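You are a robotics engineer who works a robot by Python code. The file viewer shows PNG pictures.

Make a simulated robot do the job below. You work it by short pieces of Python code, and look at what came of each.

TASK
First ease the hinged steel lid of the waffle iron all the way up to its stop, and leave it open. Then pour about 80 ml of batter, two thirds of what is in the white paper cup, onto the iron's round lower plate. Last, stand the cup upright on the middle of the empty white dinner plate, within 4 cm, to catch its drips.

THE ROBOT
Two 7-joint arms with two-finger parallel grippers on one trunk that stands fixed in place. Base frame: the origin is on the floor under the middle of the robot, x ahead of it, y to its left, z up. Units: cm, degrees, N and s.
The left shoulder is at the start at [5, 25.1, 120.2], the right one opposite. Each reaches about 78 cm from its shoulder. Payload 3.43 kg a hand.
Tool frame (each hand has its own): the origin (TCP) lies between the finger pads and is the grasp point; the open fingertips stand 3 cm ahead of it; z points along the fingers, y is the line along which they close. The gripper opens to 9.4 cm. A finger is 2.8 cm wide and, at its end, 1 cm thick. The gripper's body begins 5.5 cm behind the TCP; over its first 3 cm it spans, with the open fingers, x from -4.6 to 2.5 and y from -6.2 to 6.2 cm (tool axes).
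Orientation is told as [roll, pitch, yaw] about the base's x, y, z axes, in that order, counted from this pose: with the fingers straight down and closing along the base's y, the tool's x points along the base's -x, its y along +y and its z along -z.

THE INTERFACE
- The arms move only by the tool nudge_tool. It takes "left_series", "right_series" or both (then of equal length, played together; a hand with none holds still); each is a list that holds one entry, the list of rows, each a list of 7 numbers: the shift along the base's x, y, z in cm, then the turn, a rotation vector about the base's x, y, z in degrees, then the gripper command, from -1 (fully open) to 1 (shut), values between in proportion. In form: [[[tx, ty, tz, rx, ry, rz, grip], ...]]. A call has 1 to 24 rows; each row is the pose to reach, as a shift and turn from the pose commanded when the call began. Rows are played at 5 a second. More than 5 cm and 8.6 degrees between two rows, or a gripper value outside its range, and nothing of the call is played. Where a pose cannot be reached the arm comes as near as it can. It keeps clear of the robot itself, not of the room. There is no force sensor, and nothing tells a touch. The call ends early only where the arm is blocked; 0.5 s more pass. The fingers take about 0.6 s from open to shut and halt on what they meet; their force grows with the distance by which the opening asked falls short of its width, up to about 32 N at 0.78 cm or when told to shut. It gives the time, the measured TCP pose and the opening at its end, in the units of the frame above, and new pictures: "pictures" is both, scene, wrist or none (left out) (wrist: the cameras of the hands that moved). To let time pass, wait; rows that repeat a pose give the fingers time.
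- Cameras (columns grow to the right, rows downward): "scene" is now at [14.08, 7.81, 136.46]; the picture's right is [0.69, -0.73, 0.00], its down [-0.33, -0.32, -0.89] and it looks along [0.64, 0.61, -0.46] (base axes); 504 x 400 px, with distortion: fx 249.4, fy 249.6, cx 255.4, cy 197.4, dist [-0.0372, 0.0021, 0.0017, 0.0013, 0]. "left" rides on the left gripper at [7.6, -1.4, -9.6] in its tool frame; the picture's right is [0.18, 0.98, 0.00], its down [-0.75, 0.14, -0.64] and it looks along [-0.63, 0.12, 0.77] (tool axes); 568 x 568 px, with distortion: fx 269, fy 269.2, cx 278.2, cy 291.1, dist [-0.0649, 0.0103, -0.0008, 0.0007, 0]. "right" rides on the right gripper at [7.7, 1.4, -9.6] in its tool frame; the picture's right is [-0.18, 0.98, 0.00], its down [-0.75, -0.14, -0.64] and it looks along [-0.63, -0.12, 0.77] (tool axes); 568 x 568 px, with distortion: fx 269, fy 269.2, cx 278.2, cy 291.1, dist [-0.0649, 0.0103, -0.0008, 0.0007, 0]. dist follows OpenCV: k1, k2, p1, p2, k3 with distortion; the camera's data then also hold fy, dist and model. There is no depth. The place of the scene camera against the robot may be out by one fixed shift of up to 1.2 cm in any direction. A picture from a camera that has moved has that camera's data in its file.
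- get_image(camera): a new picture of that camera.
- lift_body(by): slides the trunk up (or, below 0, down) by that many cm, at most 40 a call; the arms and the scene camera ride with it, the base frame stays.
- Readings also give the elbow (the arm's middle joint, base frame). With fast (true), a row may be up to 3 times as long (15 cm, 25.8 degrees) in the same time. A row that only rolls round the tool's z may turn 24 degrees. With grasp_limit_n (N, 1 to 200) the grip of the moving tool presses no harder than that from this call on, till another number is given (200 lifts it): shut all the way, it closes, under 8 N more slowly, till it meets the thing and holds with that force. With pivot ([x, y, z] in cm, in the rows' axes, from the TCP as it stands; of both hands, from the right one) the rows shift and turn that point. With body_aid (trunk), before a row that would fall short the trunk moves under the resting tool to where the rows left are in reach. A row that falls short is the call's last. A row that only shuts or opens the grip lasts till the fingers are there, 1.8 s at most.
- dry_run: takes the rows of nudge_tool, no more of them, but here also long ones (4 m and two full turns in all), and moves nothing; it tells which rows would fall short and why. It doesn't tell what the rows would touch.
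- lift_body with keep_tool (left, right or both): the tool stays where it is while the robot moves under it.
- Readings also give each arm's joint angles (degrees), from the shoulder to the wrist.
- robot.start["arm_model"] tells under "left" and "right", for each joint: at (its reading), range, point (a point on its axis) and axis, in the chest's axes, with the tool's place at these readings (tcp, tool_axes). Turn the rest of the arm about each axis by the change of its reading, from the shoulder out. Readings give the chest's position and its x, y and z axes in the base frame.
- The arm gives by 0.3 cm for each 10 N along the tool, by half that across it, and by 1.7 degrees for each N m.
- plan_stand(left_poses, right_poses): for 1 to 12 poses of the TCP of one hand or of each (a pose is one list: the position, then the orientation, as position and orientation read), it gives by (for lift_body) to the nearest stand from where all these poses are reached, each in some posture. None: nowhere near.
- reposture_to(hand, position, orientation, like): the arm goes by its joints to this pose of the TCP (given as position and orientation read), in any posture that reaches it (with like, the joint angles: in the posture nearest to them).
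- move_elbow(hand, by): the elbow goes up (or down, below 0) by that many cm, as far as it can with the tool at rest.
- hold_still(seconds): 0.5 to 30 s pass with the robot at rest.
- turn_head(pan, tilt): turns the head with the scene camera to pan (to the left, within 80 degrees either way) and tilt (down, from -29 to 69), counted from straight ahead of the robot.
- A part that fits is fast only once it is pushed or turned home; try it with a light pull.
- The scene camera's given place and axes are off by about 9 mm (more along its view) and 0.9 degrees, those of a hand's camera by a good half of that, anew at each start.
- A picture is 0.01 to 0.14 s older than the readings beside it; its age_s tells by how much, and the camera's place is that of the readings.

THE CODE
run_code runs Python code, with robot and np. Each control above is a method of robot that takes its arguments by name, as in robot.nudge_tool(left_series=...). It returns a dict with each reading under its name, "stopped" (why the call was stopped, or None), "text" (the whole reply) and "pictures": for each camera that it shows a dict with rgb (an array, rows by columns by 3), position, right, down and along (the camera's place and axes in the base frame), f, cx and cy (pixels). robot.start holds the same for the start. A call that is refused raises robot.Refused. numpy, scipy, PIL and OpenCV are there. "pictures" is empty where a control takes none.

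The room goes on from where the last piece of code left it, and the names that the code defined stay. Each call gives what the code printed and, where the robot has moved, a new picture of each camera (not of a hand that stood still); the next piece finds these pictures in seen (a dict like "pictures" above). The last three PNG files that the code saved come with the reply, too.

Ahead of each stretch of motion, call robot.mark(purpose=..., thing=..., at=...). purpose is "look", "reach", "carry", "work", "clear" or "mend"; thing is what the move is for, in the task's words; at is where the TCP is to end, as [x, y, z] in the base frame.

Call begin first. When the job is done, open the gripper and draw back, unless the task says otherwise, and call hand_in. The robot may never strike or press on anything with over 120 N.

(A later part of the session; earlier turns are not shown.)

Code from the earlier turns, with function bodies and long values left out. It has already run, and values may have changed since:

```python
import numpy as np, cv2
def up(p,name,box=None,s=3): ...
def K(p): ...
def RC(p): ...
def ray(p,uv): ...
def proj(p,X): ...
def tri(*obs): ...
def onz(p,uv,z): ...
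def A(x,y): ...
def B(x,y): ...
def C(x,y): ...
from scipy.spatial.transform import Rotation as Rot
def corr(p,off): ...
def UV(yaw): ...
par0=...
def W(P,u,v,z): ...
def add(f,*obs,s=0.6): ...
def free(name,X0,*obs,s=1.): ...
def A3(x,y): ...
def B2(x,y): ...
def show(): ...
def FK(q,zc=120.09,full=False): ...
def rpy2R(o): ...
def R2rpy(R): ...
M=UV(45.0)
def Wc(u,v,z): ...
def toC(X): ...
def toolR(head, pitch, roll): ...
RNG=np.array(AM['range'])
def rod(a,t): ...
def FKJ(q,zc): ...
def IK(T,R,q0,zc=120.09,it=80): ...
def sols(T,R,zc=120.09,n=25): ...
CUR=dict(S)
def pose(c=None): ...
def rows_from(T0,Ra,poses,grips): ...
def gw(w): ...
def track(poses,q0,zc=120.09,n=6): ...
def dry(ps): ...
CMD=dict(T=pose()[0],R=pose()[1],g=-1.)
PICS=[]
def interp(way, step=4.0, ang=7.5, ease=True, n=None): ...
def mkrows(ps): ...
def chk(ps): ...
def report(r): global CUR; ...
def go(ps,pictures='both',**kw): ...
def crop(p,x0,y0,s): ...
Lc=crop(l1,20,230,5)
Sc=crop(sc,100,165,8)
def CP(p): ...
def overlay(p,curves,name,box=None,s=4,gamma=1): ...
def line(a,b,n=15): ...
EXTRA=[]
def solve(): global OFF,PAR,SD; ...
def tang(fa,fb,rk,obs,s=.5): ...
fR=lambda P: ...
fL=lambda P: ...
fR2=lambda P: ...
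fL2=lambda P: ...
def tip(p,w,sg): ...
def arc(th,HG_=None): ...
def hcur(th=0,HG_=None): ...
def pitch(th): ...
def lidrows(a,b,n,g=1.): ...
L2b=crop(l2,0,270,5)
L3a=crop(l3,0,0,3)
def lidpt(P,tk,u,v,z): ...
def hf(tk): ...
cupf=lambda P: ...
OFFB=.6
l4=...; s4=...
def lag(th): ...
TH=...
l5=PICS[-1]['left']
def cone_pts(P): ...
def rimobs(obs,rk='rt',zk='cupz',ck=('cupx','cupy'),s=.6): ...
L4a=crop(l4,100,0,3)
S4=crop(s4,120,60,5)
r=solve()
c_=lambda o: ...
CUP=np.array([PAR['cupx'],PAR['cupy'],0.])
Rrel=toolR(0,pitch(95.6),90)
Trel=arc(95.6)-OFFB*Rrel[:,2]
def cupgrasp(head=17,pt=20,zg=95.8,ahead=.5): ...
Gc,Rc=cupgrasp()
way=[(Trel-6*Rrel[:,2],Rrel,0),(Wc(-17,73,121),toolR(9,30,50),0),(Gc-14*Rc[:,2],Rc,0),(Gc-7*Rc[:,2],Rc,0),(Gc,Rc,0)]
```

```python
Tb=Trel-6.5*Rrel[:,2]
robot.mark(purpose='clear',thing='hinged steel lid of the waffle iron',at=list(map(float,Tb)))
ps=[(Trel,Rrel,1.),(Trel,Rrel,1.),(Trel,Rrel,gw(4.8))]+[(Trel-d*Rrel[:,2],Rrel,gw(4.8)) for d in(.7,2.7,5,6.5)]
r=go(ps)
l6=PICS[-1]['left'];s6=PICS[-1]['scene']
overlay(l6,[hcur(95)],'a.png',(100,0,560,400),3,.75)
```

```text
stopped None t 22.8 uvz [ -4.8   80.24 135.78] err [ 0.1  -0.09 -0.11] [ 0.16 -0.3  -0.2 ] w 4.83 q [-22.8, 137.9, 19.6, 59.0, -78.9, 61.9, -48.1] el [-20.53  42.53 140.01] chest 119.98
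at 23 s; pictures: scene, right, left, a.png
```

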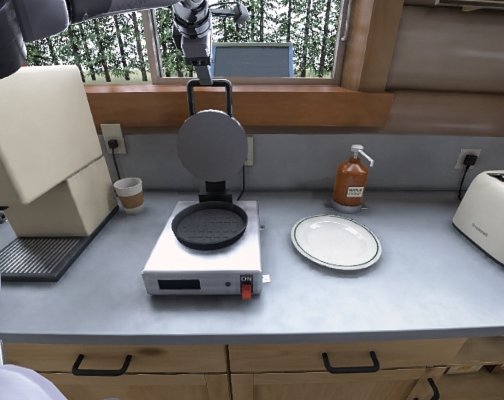

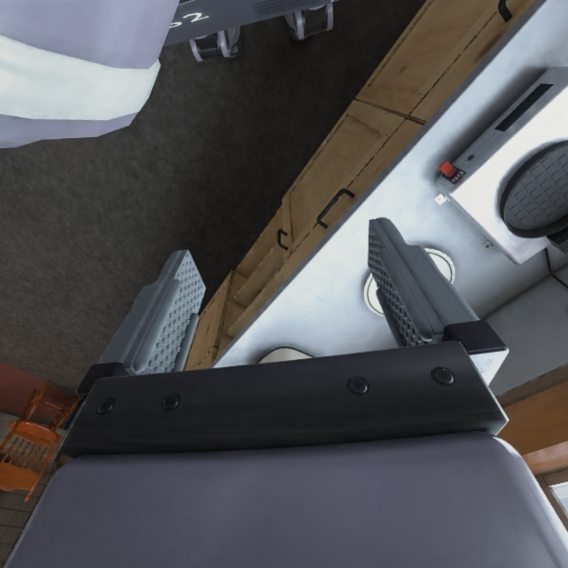

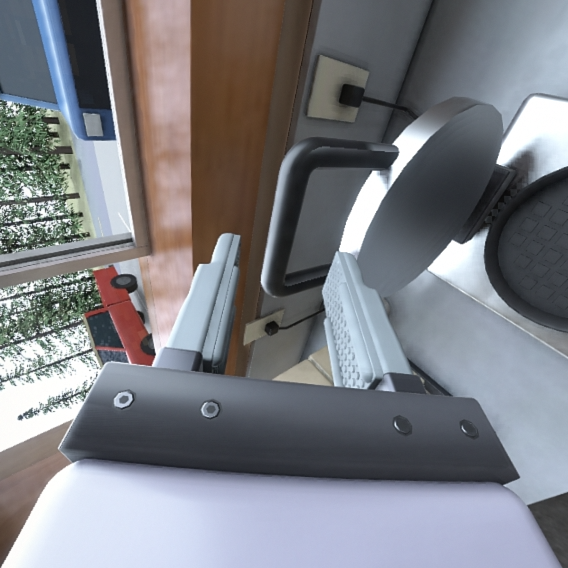

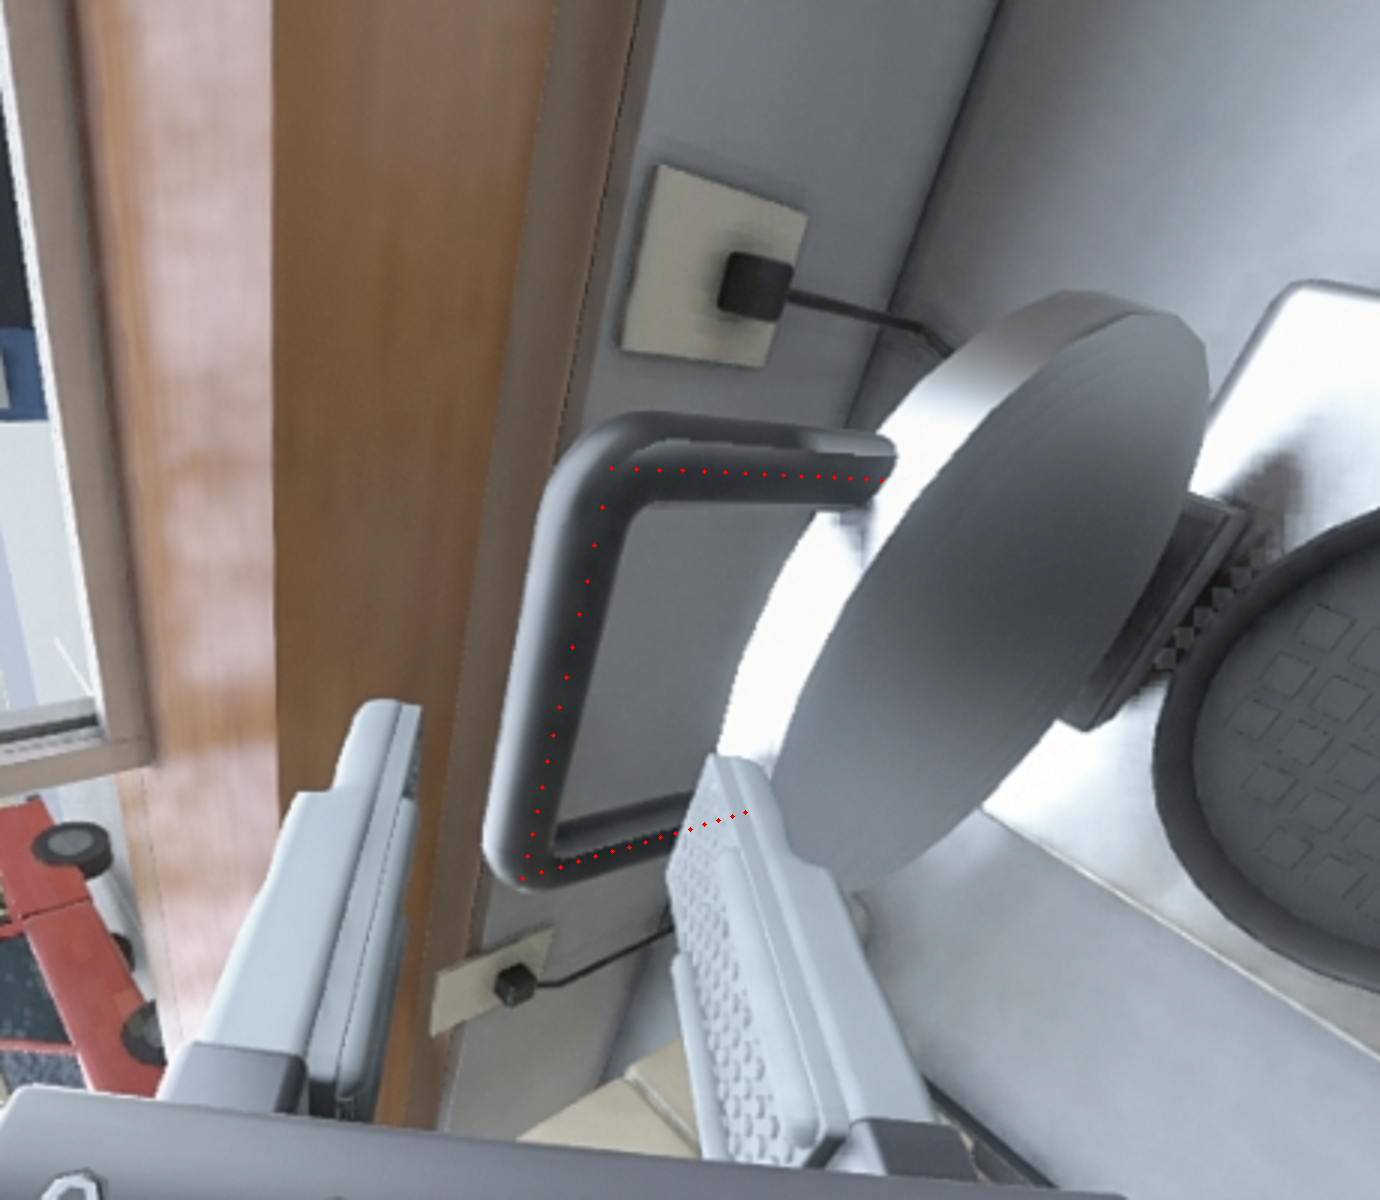

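```python
def pl(T,R): return [*map(float,T),*map(float,R2rpy(R))]
for hd,pt in((17,20),(17,15),(15,12),(12,20),(17,25)):
    G_,R_=cupgrasp(hd,pt);print(hd,pt,robot.plan_stand(left_poses=[pl(G_,R_)])['by'],robot.plan_stand(left_poses=[pl(G_-3*R_[:,2],R_)])['by'],robot.plan_stand(left_poses=[pl(G_-14*R_[:,2],R_)])['by'])
def IKn(T,R,q0,zc,k=.3,it=30):
    q=np.array(q0,float);mid=RNG.mean(1);half=(RNG[:,1]-RNG[:,0])/2
    for _ in range(4):
        t,r,J,ps=FKJ(q,zc);x=(q-mid)/half;g=-(x**7)*12*k
        N=np.eye(7)-np.linalg.pinv(J)@J
        q=q+N@g
        q,e,ps=IK(T,R,q,zc,it)
    return q,e,ps
def track(poses,q0,zc=120.09,n=6,k=.5):
    q=np.array(q0,float);t,r,_,_=FKJ(q,zc)
    for T,R in poses:
        rv=Rot.from_matrix(R@r.T).as_rotvec();em=0
        for s in np.linspace(0,1,n+1)[1:]:
            q,e,ps=IKn(t+(T-t)*s,Rot.from_rotvec(rv*s).as_matrix()@r,q,zc,k);em=max(em,e)
        print('  ',q.round(0),round(em,2),toC(ps[3]).round(0));t,r=T,R
    return q
# cup frame: origin at rim centre, z up, x along heading
def cupR(head,tilt):
    h=toolR(head,0,0)[:,2];R=np.column_stack([h,np.cross([0,0,1],h),[0,0,1]])
    return Rot.from_rotvec(h*np.radians(tilt)).as_matrix()@R
RIM0=CUP+[0,0,101.39]
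Rc0=cupR(17,0);tT=Rc0.T@(Gc-RIM0);tR=Rc0.T@Rc
def hand(rim,Rcup): return rim+Rcup@tT,Rcup@tR
def lippose(lip,head,tilt):
    Rk=cupR(head,tilt);return hand(lip-Rk@np.array([0,-4.36*np.sign(tilt or 1),0]),Rk)
for sg in(1,-1):
  seq=[(Gc-14*Rc[:,2],Rc),(Gc,Rc),hand(RIM0+Wc(3,-8,6),cupR(15,0)),hand(Wc(-16,71,114),cupR(0,0)),lippose(Wc(-5,70.5,109),-10*sg,45*sg),lippose(Wc(-5,70.5,104),-10*sg,78*sg),lippose(Wc(-5,70.5,114),-10*sg,1*sg),hand(Wc(15,71,112),cupR(-28,0)),hand(Wc(29.5,72.6,102),cupR(-38,0))]
  for zc in(112,106):
    for nm,q0 in(('A',[57,109,-77,98,-163,48,99]),('B',[40,90,-50,98,10,-48,-90])):
        print(sg,zc,nm);q,e,_=IK(*seq[0],q0,zc);track(seq,q,zc)
```

```text
17 20 -20.0 -10.0 0.0
17 15 -20.0 -20.0 0.0
15 12 -20.0 -20.0 0.0
12 20 -20.0 -10.0 0.0
17 25 -10.0 -10.0 0.0
1 112 A
   [  58.  109.  -78.   98. -163.   48.   99.] 0.0 [-39.  37. 117.]
   [  58.   83.  -76.   48. -156.   25.   83.] 0.01 [-32.  45. 110.]
   [  59.  103.  -74.   85. -157.   40.   88.] 0.0 [-38.  39. 115.]
   [  63.  111.  -63.  123. -151.   59.   83.] 0.0 [-40.  36. 117.]
   [  50.  100.  -53.  122. -163.   73.   45.] 0.0 [-37.  41. 115.]
   [ -19.  135.  -18.  122. -163.   76.   65.] 0.02 [-23.  43. 131.]
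   [  25.  114.  -34.  122. -152.   50.   94.] 0.0 [-36.  38. 123.]
   [  51.   53.  -35.  104. -162.   68.   51.] 0.01 [-19.  49. 101.]
   [  92.   37. -113.   71. -163.   37.   96.] 0.02 [ -8.  50. 112.]
1 112 B
   [ 33. 112. -63.  98.  17. -45. -69.] 0.0 [-37.  38. 121.]
   [  37.   82.  -48.   48.   23.  -26. -104.] 0.01 [-32.  45. 108.]
   [ 30. 107. -56.  85.  22. -37. -79.] 0.0 [-37.  40. 119.]
   [ 34. 120. -46. 123.  28. -52. -81.] 0.0 [-38.  36. 124.]
   [   9.  117.  -25.  122.   21.  -66. -114.] 0.0 [-33.  40. 125.]
   [ -14.  124.  -16.  122.   13.  -79. -127.] 0.0 [-28.  43. 127.]
   [ 28. 113. -36. 122.  28. -51. -88.] 0.0 [-36.  39. 122.]
   [  49.   51.  -32.  104.   17.  -69. -132.] 0.01 [-19.  48. 100.]
   [  57.   32.  -49.   71.    9.  -45. -129.] 0.0 [-8. 47. 99.]
1 106 A
   [  56.  112.  -67.   99. -152.   49.   87.] 0.01 [-40.  36. 112.]
   [  55.   86.  -60.   52. -147.   31.   64.] 0.01 [-33.  45. 105.]
   [  53.  106.  -60.   85. -146.   43.   76.] 0.0 [-38.  39. 111.]
   [  55.  113.  -46.  120. -139.   61.   75.] 0.0 [-39.  36. 113.]
   [  34.  105.  -28.  121. -152.   73.   39.] 0.0 [-36.  40. 113.]
   [   3.  117.  -15.  122. -162.   78.   34.] 0.01 [-32.  41. 119.]
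   [  37.  110.  -30.  119. -137.   56.   74.] 0.0 [-37.  38. 114.]
   [  61.   52.  -37.  102. -156.   74.   46.] 0.01 [-18.  50.  98.]
   [  70.   37.  -61.   74. -161.   49.   54.] 0.01 [-9. 50. 98.]
1 106 B
   [ 37. 117. -57.  99.  28. -45. -82.] 0.0 [-38.  36. 116.]
   [  36.   85.  -37.   52.   32.  -32. -119.] 0.02 [-33.  45. 104.]
   [ 31. 111. -49.  85.  35. -38. -93.] 0.0 [-37.  39. 115.]
   [ 36. 123. -37. 120.  42. -52. -93.] 0.0 [-38.  34. 119.]
   [  13.  125.  -22.  121.   32.  -61. -120.] 0.0 [-33.  38. 122.]
   [  -4.  130.  -18.  122.   22.  -73. -132.] 0.0 [-28.  40. 125.]
   [  33.  113.  -28.  119.   43.  -53. -102.] 0.0 [-37.  38. 116.]
   [-38. 131.  31. 102.  40. -45. -84.] 0.02 [-20.  46. 121.]
   [-65. 146.  42.  78.  27. -31. -73.] 1.76 [ -8.  49. 115.]
-1 112 A
   [  58.  109.  -78.   98. -163.   48.   99.] 0.0 [-39.  37. 117.]
   [  58.   83.  -76.   48. -156.   25.   83.] 0.01 [-32.  45. 110.]
   [  59.  103.  -74.   85. -157.   40.   88.] 0.0 [-38.  39. 115.]
   [  63.  111.  -63.  123. -151.   59.   83.] 0.0 [-40.  36. 117.]
   [ 107.   76. -107.  115. -163.   79.  137.] 0.02 [-28.  48. 114.]
   [ 142.   77. -146.  118. -163.   68.  171.] 3.55 [-30.  46. 117.]
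   [ 125.   69. -126.  112. -149.   91.   99.] 1.67 [-26.  48. 118.]
   [ 110.   62. -113.  104. -153.   55.   85.] 0.01 [-22.  50. 117.]
   [  92.   37. -113.   71. -163.   37.   96.] 0.02 [ -8.  50. 112.]
-1 112 B
   [ 33. 112. -63.  98.  17. -45. -69.] 0.0 [-37.  38. 121.]
   [  37.   82.  -48.   48.   23.  -26. -104.] 0.01 [-32.  45. 108.]
   [ 30. 107. -56.  85.  22. -37. -79.] 0.0 [-37.  40. 119.]
   [ 34. 120. -46. 123.  28. -52. -81.] 0.0 [-38.  36. 124.]
   [ 41.  66. -29. 115.   6. -84. -66.] 0.0 [-26.  47. 103.]
   [ 23.  68. -19. 118.  -6. -71. -28.] 0.0 [-29.  45. 102.]
   [  56.   65.  -42.  112.   11. -100. -106.] 0.01 [-24.  49. 106.]
   [  60.   58.  -48.  104.   20.  -66. -121.] 0.0 [-21.  49. 105.]
   [  63.   35.  -60.   71.   11.  -44. -121.] 0.0 [ -9.  49. 101.]
-1 106 A
   [  56.  112.  -67.   99. -152.   49.   87.] 0.01 [-40.  36. 112.]
   [  55.   86.  -60.   52. -147.   31.   64.] 0.01 [-33.  45. 105.]
   [  53.  106.  -60.   85. -146.   43.   76.] 0.0 [-38.  39. 111.]
   [  55.  113.  -46.  120. -139.   61.   75.] 0.0 [-39.  36. 113.]
   [  68.   71.  -50.  114. -163.   86.  115.] 0.01 [-26.  48. 103.]
   [ 147.   75. -146.  118. -163.   70.  171.] 1.32 [-30.  46. 112.]
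   [ 129.   68. -120.  109. -145.   93.   90.] 0.01 [-26.  48. 113.]
   [ 116.   62. -110.  102. -143.   58.   76.] 0.0 [-22.  49. 112.]
   [  96.   39. -106.   74. -153.   40.   83.] 0.0 [ -9.  51. 108.]
-1 106 B
   [ 37. 117. -57.  99.  28. -45. -82.] 0.0 [-38.  36. 116.]
   [  36.   85.  -37.   52.   32.  -32. -119.] 0.02 [-33.  45. 104.]
   [ 31. 111. -49.  85.  35. -38. -93.] 0.0 [-37.  39. 115.]
   [ 36. 123. -37. 120.  42. -52. -93.] 0.0 [-38.  34. 119.]
   [ 46.  59. -20. 114.   8. -89. -80.] 0.02 [-23.  48.  96.]
   [ 28.  56.  -5. 118.  -1. -75. -50.] 0.0 [-25.  45.  92.]
   [  64.   62.  -39.  109.   12. -105. -116.] 0.01 [-22.  50. 101.]
   [  67.   56.  -46.  102.   27.  -72. -129.] 0.0 [-19.  50. 100.]
   [  69.   36.  -59.   74.   18.  -49. -127.] 0.0 [-9. 49. 98.]
at 23 s; pictures: scene
```

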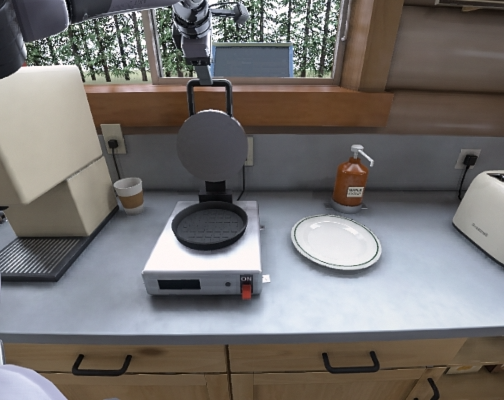

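```python
def boxd(X,lo,hi): return np.linalg.norm(np.maximum(0,np.maximum(np.array(lo)-X,X-np.array(hi))),axis=-1)
BOX={'lid':((-15.5,81,102),(5.5,88,124)),'handle':((-11,84,122),(1,87.5,133)),'iron':((-17.5,54.5,90),(7.5,85,97.8)),'pan':((-14.7,61,97),(4.8,80.4,100.3)),'cm':((-75,56,90),(-40.8,93,140)),'counter':((-100,44,0),(100,110,90.3)),'cup':((-39.2,86.5,90),(-30.4,95.3,101.4)),'syrup':((34,86,90),(52,100,116))}
def bodypts(T,R,ps,w=9.4):
    L=[]
    for sg in(-1,1):
        for z in(3,0,-3): L.append(((0,sg*(w/2+.5),z),1.))
        for x in(-4.1,2): L.append(((x,sg*5.7,-6),.6));L.append(((x,sg*5.7,-8.5),.6))
    L+=[((7.6,-1.4,-9.6),3.),((0,0,-13),5.),((0,0,-19),5.5)]
    X=[T+R@np.array(a) for a,_ in L];rr=[b for _,b in L]
    for f in np.linspace(0,1,5): X.append(ps[3]+(ps[5]-ps[3])*f);rr.append(6-1.*f)
    return np.array(X)@M.T,np.array(rr)
def clear(q,zc,w=9.4,skip=()):
    T,R,J,ps=FKJ(q,zc);X,rr=bodypts(T,R,ps,w)
    return {k:round(float((boxd(X,*b)-rr).min()),1) for k,b in BOX.items() if k not in skip},toC(T)
q0=np.array(CUR['left_joint angles'])
Tpre=Gc-17*Rc[:,2]+[0,0,9.]
print(toC(Tpre))
for seed in([33,112,-63,98,17,-45,-69],[5,125,-35,98,17,-45,-50],[50,100,-75,98,10,-45,-80]):
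    q1,e,ps=IK(Tpre,Rc,seed,120);print(q1.round(0),e,toC(ps[3]))
    for s in np.linspace(0,1,9):
        c,T=clear(q0+(q1-q0)*s,120,4.8);print('  ',T.round(0),c)
```

```text
[-30.    75.13 110.79]
[ 34. 118. -63. 106.  19. -48. -68.] 0.0014237838872378842 [-37.78  36.1  130.84]
   [ -5.  80. 136.] {'lid': 6.7, 'handle': 2.2, 'iron': 32.8, 'pan': 30.4, 'cm': 18.3, 'counter': 40.3, 'cup': 39.0, 'syrup': 40.1}
   [ -5.  80. 135.] {'lid': 5.5, 'handle': 1.1, 'iron': 31.7, 'pan': 29.2, 'cm': 16.8, 'counter': 39.2, 'cup': 38.6, 'syrup': 40.2}
   [ -6.  81. 134.] {'lid': 4.8, 'handle': 0.3, 'iron': 31.0, 'pan': 28.6, 'cm': 14.5, 'counter': 38.5, 'cup': 37.1, 'syrup': 39.9}
   [ -8.  81. 133.] {'lid': 4.5, 'handle': -0.4, 'iron': 30.0, 'pan': 27.5, 'cm': 12.5, 'counter': 37.5, 'cup': 34.9, 'syrup': 40.8}
   [-11.  81. 131.] {'lid': 3.9, 'handle': -0.4, 'iron': 27.8, 'pan': 25.3, 'cm': 10.4, 'counter': 35.3, 'cup': 32.4, 'syrup': 43.1}
   [-16.  81. 129.] {'lid': 2.3, 'handle': 0.5, 'iron': 25.1, 'pan': 22.6, 'cm': 8.5, 'counter': 32.6, 'cup': 28.3, 'syrup': 46.6}
   [-21.  81. 125.] {'lid': 1.0, 'handle': 5.5, 'iron': 21.5, 'pan': 19.2, 'cm': 7.4, 'counter': 29.0, 'cup': 23.1, 'syrup': 51.1}
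   [-26.  79. 118.] {'lid': 6.7, 'handle': 12.1, 'iron': 16.9, 'pan': 15.1, 'cm': 7.1, 'counter': 24.1, 'cup': 16.4, 'syrup': 54.8}
   [-30.  75. 111.] {'lid': 11.1, 'handle': 17.9, 'iron': 11.6, 'pan': 11.1, 'cm': 6.2, 'counter': 18.1, 'cup': 10.7, 'syrup': 58.1}
[ 10. 126. -54. 106.  15. -43. -48.] 0.00119984963617393 [-33.2   37.82 136.11]
   [ -5.  80. 136.] {'lid': 6.7, 'handle': 2.2, 'iron': 32.8, 'pan': 30.4, 'cm': 18.3, 'counter': 40.3, 'cup': 39.0, 'syrup': 40.1}
   [ -4.  81. 133.] {'lid': 4.0, 'handle': -0.6, 'iron': 30.2, 'pan': 27.7, 'cm': 17.3, 'counter': 37.7, 'cup': 38.3, 'syrup': 38.4}
   [ -3.  81. 131.] {'lid': 1.8, 'handle': -1.0, 'iron': 28.0, 'pan': 25.5, 'cm': 16.3, 'counter': 35.5, 'cup': 37.0, 'syrup': 36.7}
   [ -4.  81. 128.] {'lid': 0.1, 'handle': -1.0, 'iron': 26.3, 'pan': 23.8, 'cm': 14.7, 'counter': 33.8, 'cup': 34.9, 'syrup': 36.4}
   [ -7.  81. 126.] {'lid': -1.0, 'handle': -1.0, 'iron': 24.2, 'pan': 21.7, 'cm': 13.2, 'counter': 31.7, 'cup': 31.1, 'syrup': 37.7}
   [-11.  81. 124.] {'lid': -1.0, 'handle': 0.0, 'iron': 21.6, 'pan': 19.1, 'cm': 12.0, 'counter': 29.1, 'cup': 25.9, 'syrup': 41.0}
   [-16.  81. 121.] {'lid': -1.0, 'handle': 2.6, 'iron': 18.7, 'pan': 16.2, 'cm': 10.4, 'counter': 26.2, 'cup': 21.0, 'syrup': 46.3}
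   [-23.  79. 116.] {'lid': 3.7, 'handle': 10.7, 'iron': 15.0, 'pan': 12.9, 'cm': 9.3, 'counter': 22.5, 'cup': 14.4, 'syrup': 52.2}
   [-30.  75. 111.] {'lid': 11.1, 'handle': 17.9, 'iron': 11.6, 'pan': 11.1, 'cm': 6.2, 'counter': 18.1, 'cup': 10.7, 'syrup': 58.1}
[ 52. 115. -72. 106.  19. -51. -79.] 0.0001275298053207658 [-39.59  35.3  127.16]
   [ -5.  80. 136.] {'lid': 6.7, 'handle': 2.2, 'iron': 32.8, 'pan': 30.4, 'cm': 18.3, 'counter': 40.3, 'cup': 39.0, 'syrup': 40.1}
   [ -6.  80. 136.] {'lid': 6.7, 'handle': 1.9, 'iron': 32.9, 'pan': 30.4, 'cm': 16.4, 'counter': 40.4, 'cup': 38.7, 'syrup': 41.6}
   [ -8.  80. 136.] {'lid': 6.9, 'handle': 1.7, 'iron': 33.1, 'pan': 30.6, 'cm': 13.6, 'counter': 40.6, 'cup': 37.3, 'syrup': 42.7}
   [-11.  81. 135.] {'lid': 7.2, 'handle': 1.3, 'iron': 32.0, 'pan': 29.5, 'cm': 10.9, 'counter': 39.5, 'cup': 34.9, 'syrup': 44.6}
   [-15.  81. 134.] {'lid': 6.9, 'handle': 0.9, 'iron': 29.8, 'pan': 27.4, 'cm': 8.2, 'counter': 37.3, 'cup': 32.2, 'syrup': 47.6}
   [-20.  81. 131.] {'lid': 5.1, 'handle': 4.4, 'iron': 27.0, 'pan': 24.7, 'cm': 6.6, 'counter': 34.4, 'cup': 28.9, 'syrup': 51.3}
   [-24.  80. 126.] {'lid': 5.0, 'handle': 9.3, 'iron': 23.0, 'pan': 21.1, 'cm': 6.0, 'counter': 30.3, 'cup': 24.5, 'syrup': 55.1}
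   [-28.  79. 119.] {'lid': 9.0, 'handle': 14.1, 'iron': 17.8, 'pan': 16.4, 'cm': 6.3, 'counter': 24.7, 'cup': 17.4, 'syrup': 56.8}
   [-30.  75. 111.] {'lid': 11.1, 'handle': 17.9, 'iron': 11.6, 'pan': 11.1, 'cm': 6.2, 'counter': 18.1, 'cup': 10.7, 'syrup': 58.1}
at 23 s; pictures: none, as the robot has not moved
```

```python
T1=Wc(-16,73,131);R1=toolR(8,30,72)
ps=interp([(Wc(-8,77,135.5),toolR(2,36,86),gw(5.8)),(T1,R1,gw(8.6))],step=3.5)
ok=chk(ps)
qm=track([(T1,R1)],q0,120)
for seed in([33,112,-63,98,17,-45,-69],[50,100,-75,98,10,-45,-80]):
    q1,e,ps_=IK(Tpre,Rc,seed,120);print(q1.round(0))
    for s in np.linspace(0,1,7):
        c,T=clear(qm+(q1-qm)*s,120,8.6);print('  ',T.round(0),{k:v for k,v in c.items() if v<15})
if ok:
    robot.mark(purpose='reach',thing='white paper cup',at=list(map(float,Gc)))
    r=go(ps)
    qm=np.array(CUR['left_joint angles'])
    for seed in([33,112,-63,98,17,-45,-69],[50,100,-75,98,10,-45,-80]):
        q1,e,ps_=IK(Tpre,Rc,seed,120);print(q1.round(0))
        for s in np.linspace(0,1,7):
            c,T=clear(qm+(q1-qm)*s,120,8.6);print('  ',T.round(0),{k:v for k,v in c.items() if v<15})
```

```text
6 every row is in reach
   [  19.  120.   -5.  100. -112.   69.   -7.] 0.01 [-35.  38. 135.]
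[ 34. 118. -63. 106.  19. -48. -68.]
   [-16.  73. 131.] {'lid': 6.6, 'handle': 8.6, 'cm': 12.0}
   [-10.  72. 125.] {'lid': 3.0, 'handle': 5.5, 'cm': 11.4}
   [ -6.  71. 123.] {'lid': 3.3, 'handle': 6.3, 'cm': 10.8}
   [ -6.  72. 123.] {'lid': 2.1, 'handle': 5.1, 'cm': 9.9}
   [-11.  75. 122.] {'lid': -0.5, 'handle': 3.0, 'cm': 8.9}
   [-19.  78. 118.] {'lid': 0.4, 'handle': 6.0, 'pan': 14.1, 'cm': 8.1}
   [-30.  75. 111.] {'lid': 9.9, 'iron': 11.6, 'pan': 11.1, 'cm': 4.4, 'cup': 10.8}
[ 52. 115. -72. 106.  19. -51. -79.]
   [-16.  73. 131.] {'lid': 6.6, 'handle': 8.6, 'cm': 12.0}
   [-11.  72. 126.] {'lid': 3.5, 'handle': 5.5, 'cm': 11.2}
   [ -7.  71. 124.] {'lid': 3.3, 'handle': 6.2, 'cm': 10.2}
   [ -7.  73. 125.] {'lid': 2.6, 'handle': 4.9, 'cm': 9.0}
   [-12.  76. 125.] {'lid': 0.2, 'handle': 4.2, 'cm': 8.0}
   [-21.  78. 120.] {'lid': 0.1, 'handle': 5.7, 'cm': 7.4}
   [-30.  75. 111.] {'lid': 9.9, 'iron': 11.6, 'pan': 11.1, 'cm': 4.4, 'cup': 10.8}
stopped None t 24.4 uvz [-15.97  72.88 130.79] err [ 0.03 -0.12 -0.21] [ 0.2  -0.12 -0.08] w 8.66 q [18.1, 125.1, -9.2, 100.4, -108.5, 63.8, -4.5] el [-34.03  36.15 136.74] chest 120.23
[ 34. 118. -63. 106.  19. -48. -68.]
   [-16.  73. 131.] {'lid': 6.7, 'handle': 8.6, 'cm': 13.2}
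   [-11.  72. 125.] {'lid': 3.0, 'handle': 5.7, 'cm': 12.2}
   [ -8.  71. 123.] {'lid': 3.0, 'handle': 6.0, 'cm': 11.1}
   [ -8.  73. 123.] {'lid': 1.7, 'handle': 4.7, 'cm': 9.8}
   [-12.  76. 122.] {'lid': -0.7, 'handle': 4.1, 'cm': 8.8}
   [-20.  77. 118.] {'lid': 0.3, 'handle': 6.5, 'pan': 14.2, 'cm': 8.0}
   [-30.  75. 111.] {'lid': 9.9, 'iron': 11.6, 'pan': 11.1, 'cm': 4.4, 'cup': 10.8}
[ 52. 115. -72. 106.  19. -51. -79.]
   [-16.  73. 131.] {'lid': 6.7, 'handle': 8.6, 'cm': 13.2}
   [-12.  72. 125.] {'lid': 3.5, 'handle': 5.8, 'cm': 12.0}
   [ -9.  72. 124.] {'lid': 3.1, 'handle': 5.9, 'cm': 10.2}
   [ -9.  73. 125.] {'lid': 2.2, 'handle': 4.6, 'cm': 8.9}
   [-14.  76. 124.] {'lid': 0.7, 'handle': 5.8, 'cm': 7.9}
   [-22.  78. 120.] {'lid': 0.8, 'handle': 6.6, 'cm': 7.4}
   [-30.  75. 111.] {'lid': 9.9, 'iron': 11.6, 'pan': 11.1, 'cm': 4.4, 'cup': 10.8}
at 24 s; pictures: scene, left
```

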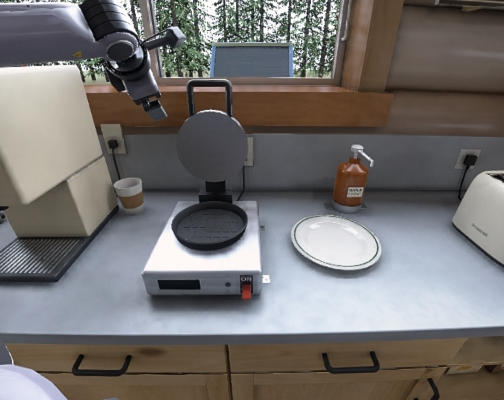

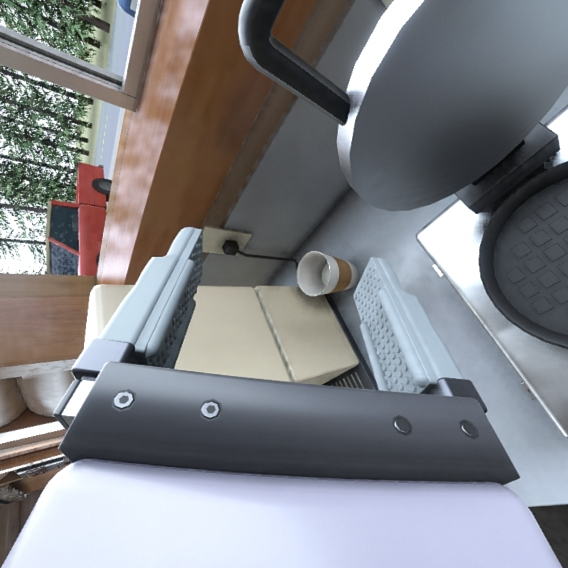

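```python
res=[]
for back in(20,24,27):
  for du in(0,-3):
   for dz in(6,12):
    for hd,pt in((17,20),(5,20)):
     for seed in([33,112,-63,98,17,-45,-69],[60,100,-80,98,5,-45,-80]):
        R_=toolR(hd,pt,0);T_=Gc-back*Rc[:,2]+Wc(du,0,dz)
        q1,e,ps_=IK(T_,R_,seed,120.1)
        cs=[clear(qm+(q1-qm)*s,120.1,8.6)[0] for s in np.linspace(0,1,13)]
        m={k:min(c[k] for c in cs) for k in('lid','handle','cm','pan','iron')}
        res.append((min(m.values()),back,du,dz,hd,toC(T_).round(0),q1.round(0),m))
res.sort(key=lambda a:-a[0])
for x in res[:16]: print(*x)
```

```text
6.2 27 0 12 17 [-27.  66. 117.] [ 64. 127. -69. 128.  30. -64. -89.] {'lid': 6.2, 'handle': 6.8, 'cm': 7.1, 'pan': 15.3, 'iron': 17.1}
5.8 27 0 12 5 [-27.  66. 117.] [ 61. 135. -71. 127.  29. -43. -90.] {'lid': 5.8, 'handle': 7.3, 'cm': 7.5, 'pan': 15.8, 'iron': 17.3}
5.6 24 0 12 17 [-28.  69. 116.] [ 63. 124. -71. 122.  28. -61. -89.] {'lid': 5.6, 'handle': 6.8, 'cm': 6.3, 'pan': 14.7, 'iron': 16.3}
5.3 24 0 12 5 [-28.  69. 116.] [ 60. 130. -73. 121.  27. -40. -90.] {'lid': 5.3, 'handle': 7.3, 'cm': 6.7, 'pan': 15.2, 'iron': 16.5}
5.2 27 0 12 17 [-27.  66. 117.] [ 38. 136. -59. 128.  28. -54. -69.] {'lid': 5.2, 'handle': 6.8, 'cm': 7.1, 'pan': 15.3, 'iron': 17.1}
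5.0 27 0 12 5 [-27.  66. 117.] [ 40. 141. -66. 127.  17. -36. -66.] {'lid': 5.0, 'handle': 7.3, 'cm': 7.5, 'pan': 15.8, 'iron': 17.3}
4.8 27 0 6 17 [-27.  66. 111.] [ 61. 124. -80. 129.  16. -63. -77.] {'lid': 4.8, 'handle': 6.8, 'cm': 7.1, 'pan': 9.8, 'iron': 11.2}
4.6 27 0 6 5 [-27.  66. 111.] [ 61. 130. -83. 127.  10. -44. -76.] {'lid': 4.6, 'handle': 7.3, 'cm': 7.5, 'pan': 10.5, 'iron': 11.5}
4.5 24 0 12 5 [-28.  69. 116.] [ 39. 136. -66. 121.  16. -34. -66.] {'lid': 4.5, 'handle': 7.1, 'cm': 6.7, 'pan': 15.2, 'iron': 16.5}
4.5 27 -3 6 5 [-30.  66. 111.] [ 61. 134. -85. 125.   8. -37. -74.] {'lid': 4.5, 'handle': 7.5, 'cm': 4.5, 'pan': 12.5, 'iron': 12.7}
4.5 27 -3 12 5 [-30.  66. 117.] [ 41. 143. -71. 124.  13. -30. -63.] {'lid': 4.8, 'handle': 7.5, 'cm': 4.5, 'pan': 17.0, 'iron': 18.2}
4.5 27 -3 12 5 [-30.  66. 117.] [ 59. 138. -74. 124.  27. -35. -89.] {'lid': 5.6, 'handle': 7.5, 'cm': 4.5, 'pan': 17.2, 'iron': 18.2}
4.2 27 0 6 17 [-27.  66. 111.] [ 37. 128. -68. 129.  15. -59. -60.] {'lid': 4.2, 'handle': 6.6, 'cm': 7.1, 'pan': 9.8, 'iron': 11.2}
4.1 24 0 6 5 [-28.  69. 110.] [ 60. 126. -84. 121.   9. -41. -76.] {'lid': 4.1, 'handle': 7.0, 'cm': 6.7, 'pan': 10.2, 'iron': 10.8}
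4.1 27 -3 6 17 [-30.  66. 111.] [ 61. 128. -82. 127.  15. -56. -75.] {'lid': 4.7, 'handle': 7.0, 'cm': 4.1, 'pan': 11.5, 'iron': 12.1}
4.1 27 -3 12 17 [-30.  66. 117.] [ 38. 139. -64. 126.  25. -47. -67.] {'lid': 5.0, 'handle': 7.0, 'cm': 4.1, 'pan': 16.5, 'iron': 17.8}
at 24 s; pictures: none, as the robot has not moved
```

```python
T_=Gc-24*Rc[:,2]+Wc(0,0,12)
r=robot.reposture_to(hand='left',position=list(map(float,T_)),orientation=list(map(float,R2rpy(Rc))),like=[63,124,-71,122,28,-61,-89])
CMD['T'],CMD['R']=T_,Rc;report(r)
if not r['stopped']:
    r=robot.lift_body(by=-10)
    CMD['T']=T_+[0,0,-10];report(r)
```

```text
stopped None t 28.0 uvz [-28.07  68.83 116.19] err [ 0.01 -0.01  0.01] [-0.15  0.14 -0.03] w 8.66 q [58.8, 124.5, -68.4, 122.3, 28.0, -59.3, -86.7] el [-41.26  30.24 129.24] chest 120.38
stopped None t 29.8 uvz [-28.16  68.95 106.25] err [-0.09  0.11  0.07] [-0.14  0.1  -0.12] w 8.66 q [59.1, 124.5, -68.3, 122.3, 28.2, -59.4, -87.0] el [-41.36  30.14 119.03] chest 110.18
at 30 s; pictures: scene, right, left
```

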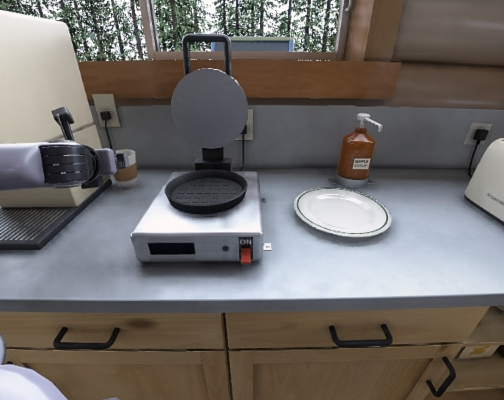

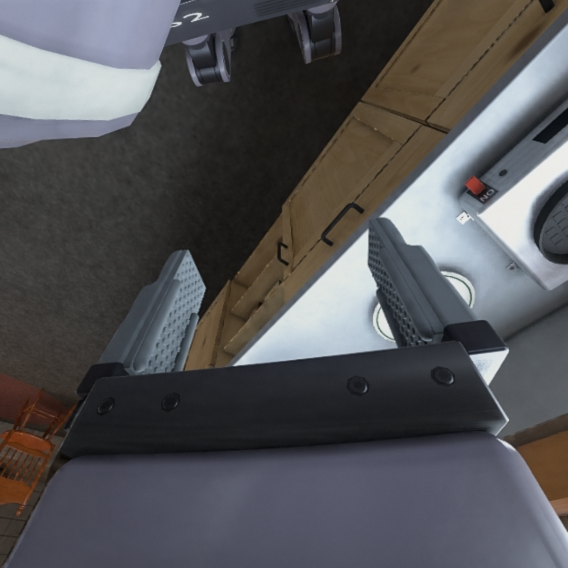

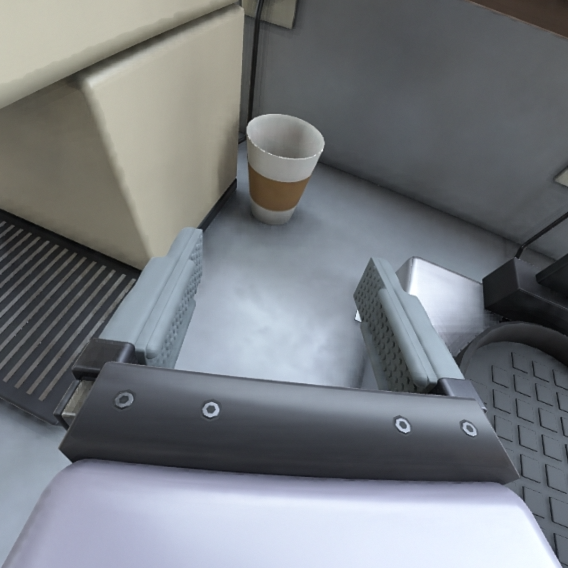

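```python
l7=dict(seen['left']);l7['cam']='left';l7['T'],l7['R']=pose()
def circ(c,r,Rk=np.eye(3),n=60):
    a=np.linspace(0,2*np.pi,n,endpoint=False);return np.array(c)+np.c_[r*np.cos(a),r*np.sin(a),0*a]@Rk.T
overlay(l7,[circ(CUP+[0,0,PAR['cupz']],PAR['rt']),circ(CUP+[0,0,PAR['zc']],PAR['rb']),line(Wc(-41.2,60,90.2),Wc(-41.2,92,90.2),33),line(Wc(-41.2,92.2,90.2),Wc(-41.2,92.2,110),21)],'a.png',(130,0,360,290),4,.8)
up(l7,'b.png',(220,100,340,235),9)
seq=[(Gc-12*Rc[:,2],Rc),(Gc-6*Rc[:,2],Rc),(Gc,Rc),hand(RIM0+Wc(3,-8,6),cupR(15,0)),hand(Wc(-16,71,114),cupR(0,0)),lippose(Wc(-5,70.5,109),-10,45),lippose(Wc(-5,70.5,104),-10,80),lippose(Wc(-5,70.5,114),-10,1),hand(Wc(15,71,112),cupR(-28,0)),hand(Wc(29.5,72.6,102),cupR(-38,0))]
chk([(a,b,0) for a,b in seq])
```

```text
10 every row is in reach
at 30 s; pictures: scene, a.png, b.png
```

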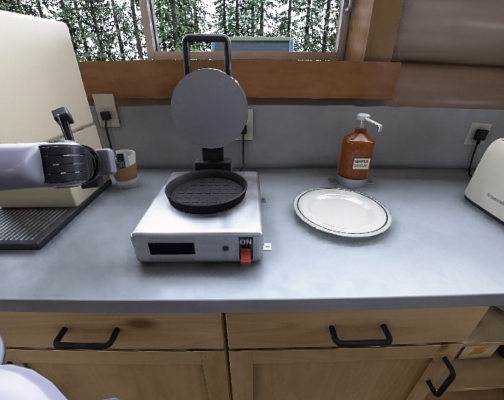

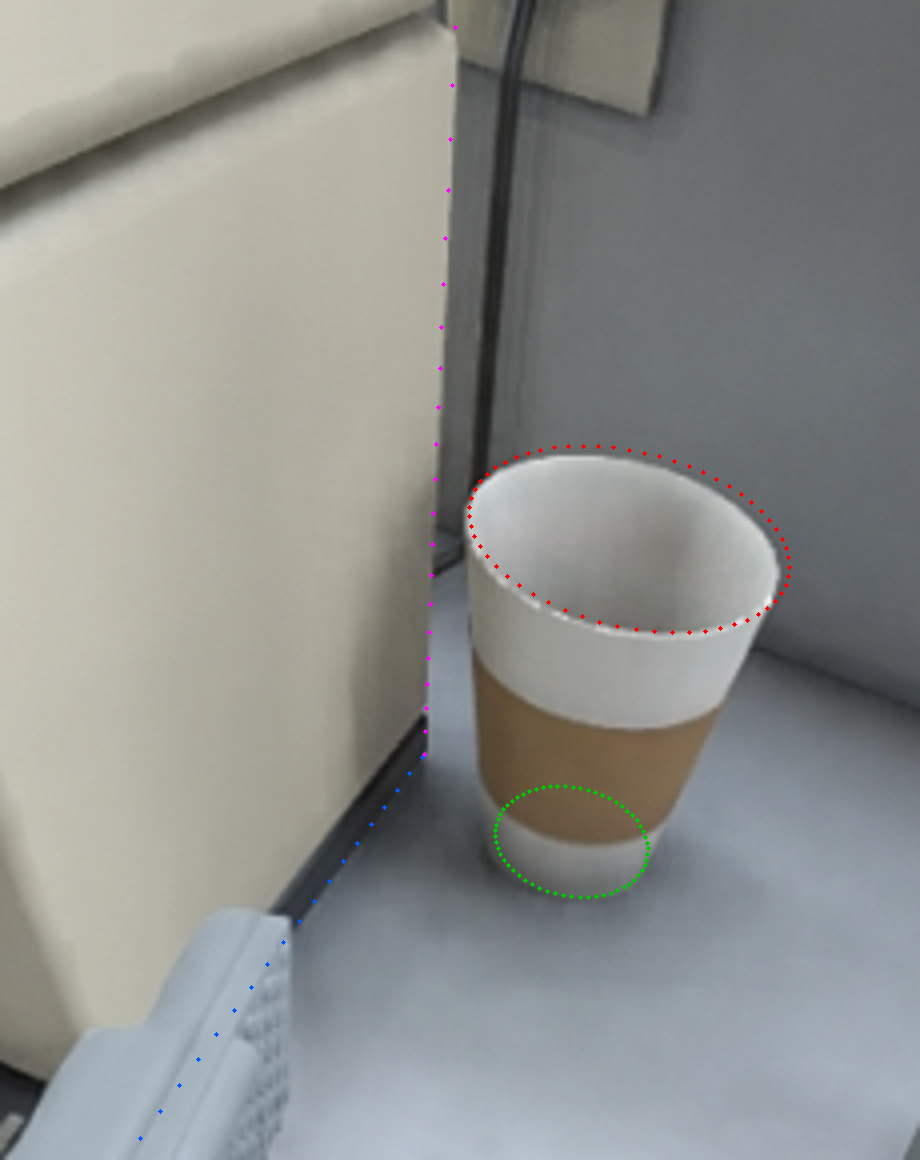

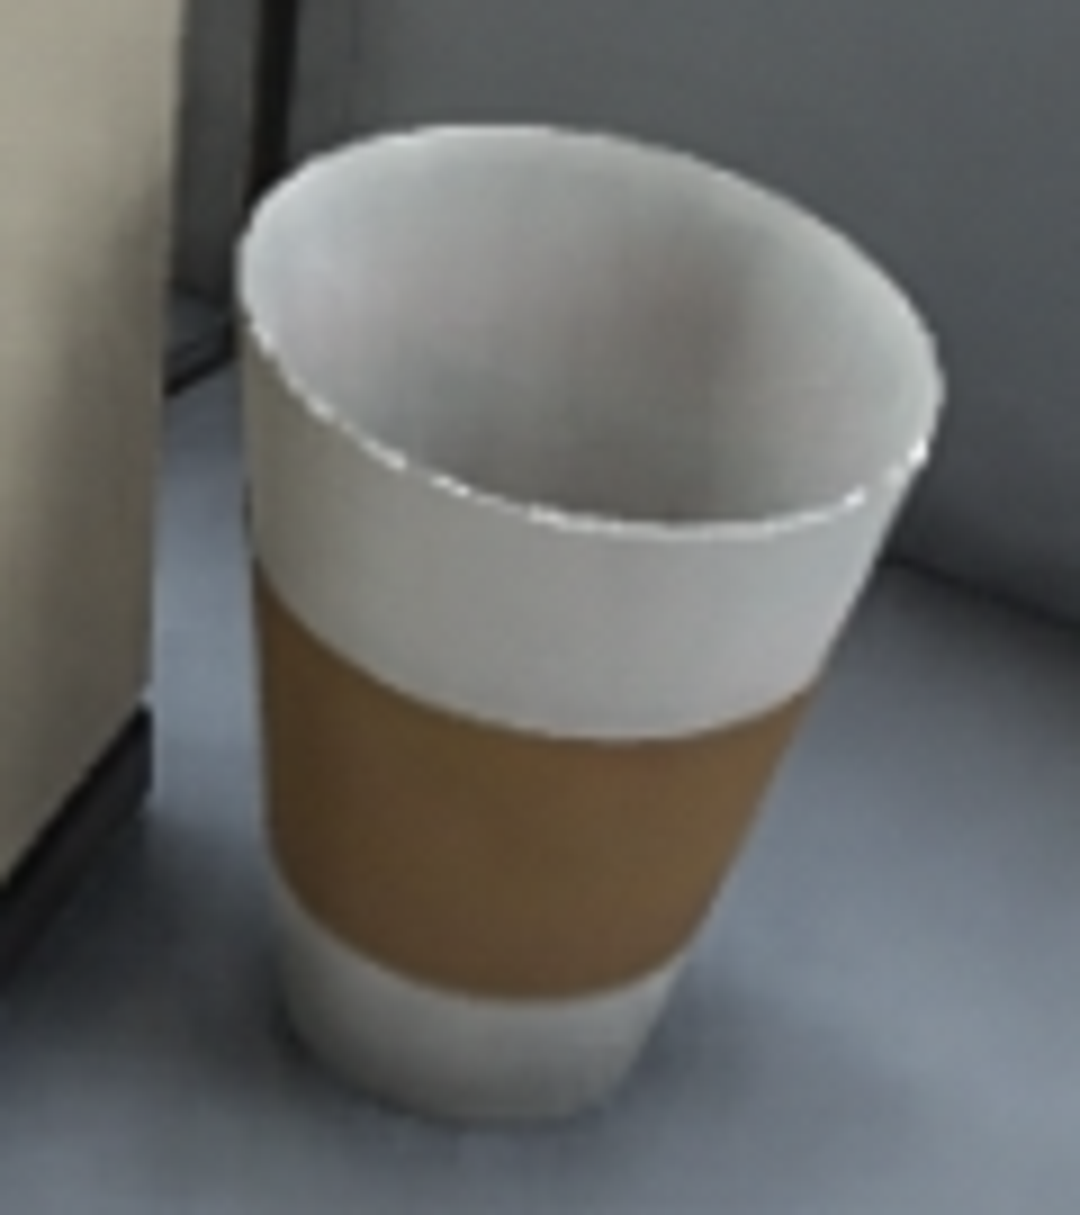

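```python
ps=interp([(Gc-9*Rc[:,2],Rc,gw(8.5))],step=3.2)
r=go(ps)
l8=PICS[-1]['left']
overlay(l8,[circ(CUP+[0,0,PAR['cupz']],PAR['rt']),circ(CUP+[0,0,PAR['zc']],PAR['rb']),line(Wc(-41.2,60,90.2),Wc(-41.2,92,90.2),33),line(Wc(-41.2,92.2,90.2),Wc(-41.2,92.2,110),21)],'a.png',(130,40,430,340),4,.8)
up(l8,'b.png',(190,90,390,320),5)
```

```text
stopped None t 31.6 uvz [-32.29  82.24  99.1 ] err [-0.09 -0.08  0.05] [ 0.11 -0.   -0.09] w 8.54 q [53.8, 103.3, -72.5, 84.8, 20.8, -40.9, -86.7] el [-37.36  39.28 113.7 ] chest 110.18
at 32 s; pictures: scene, left, a.png, b.png
```

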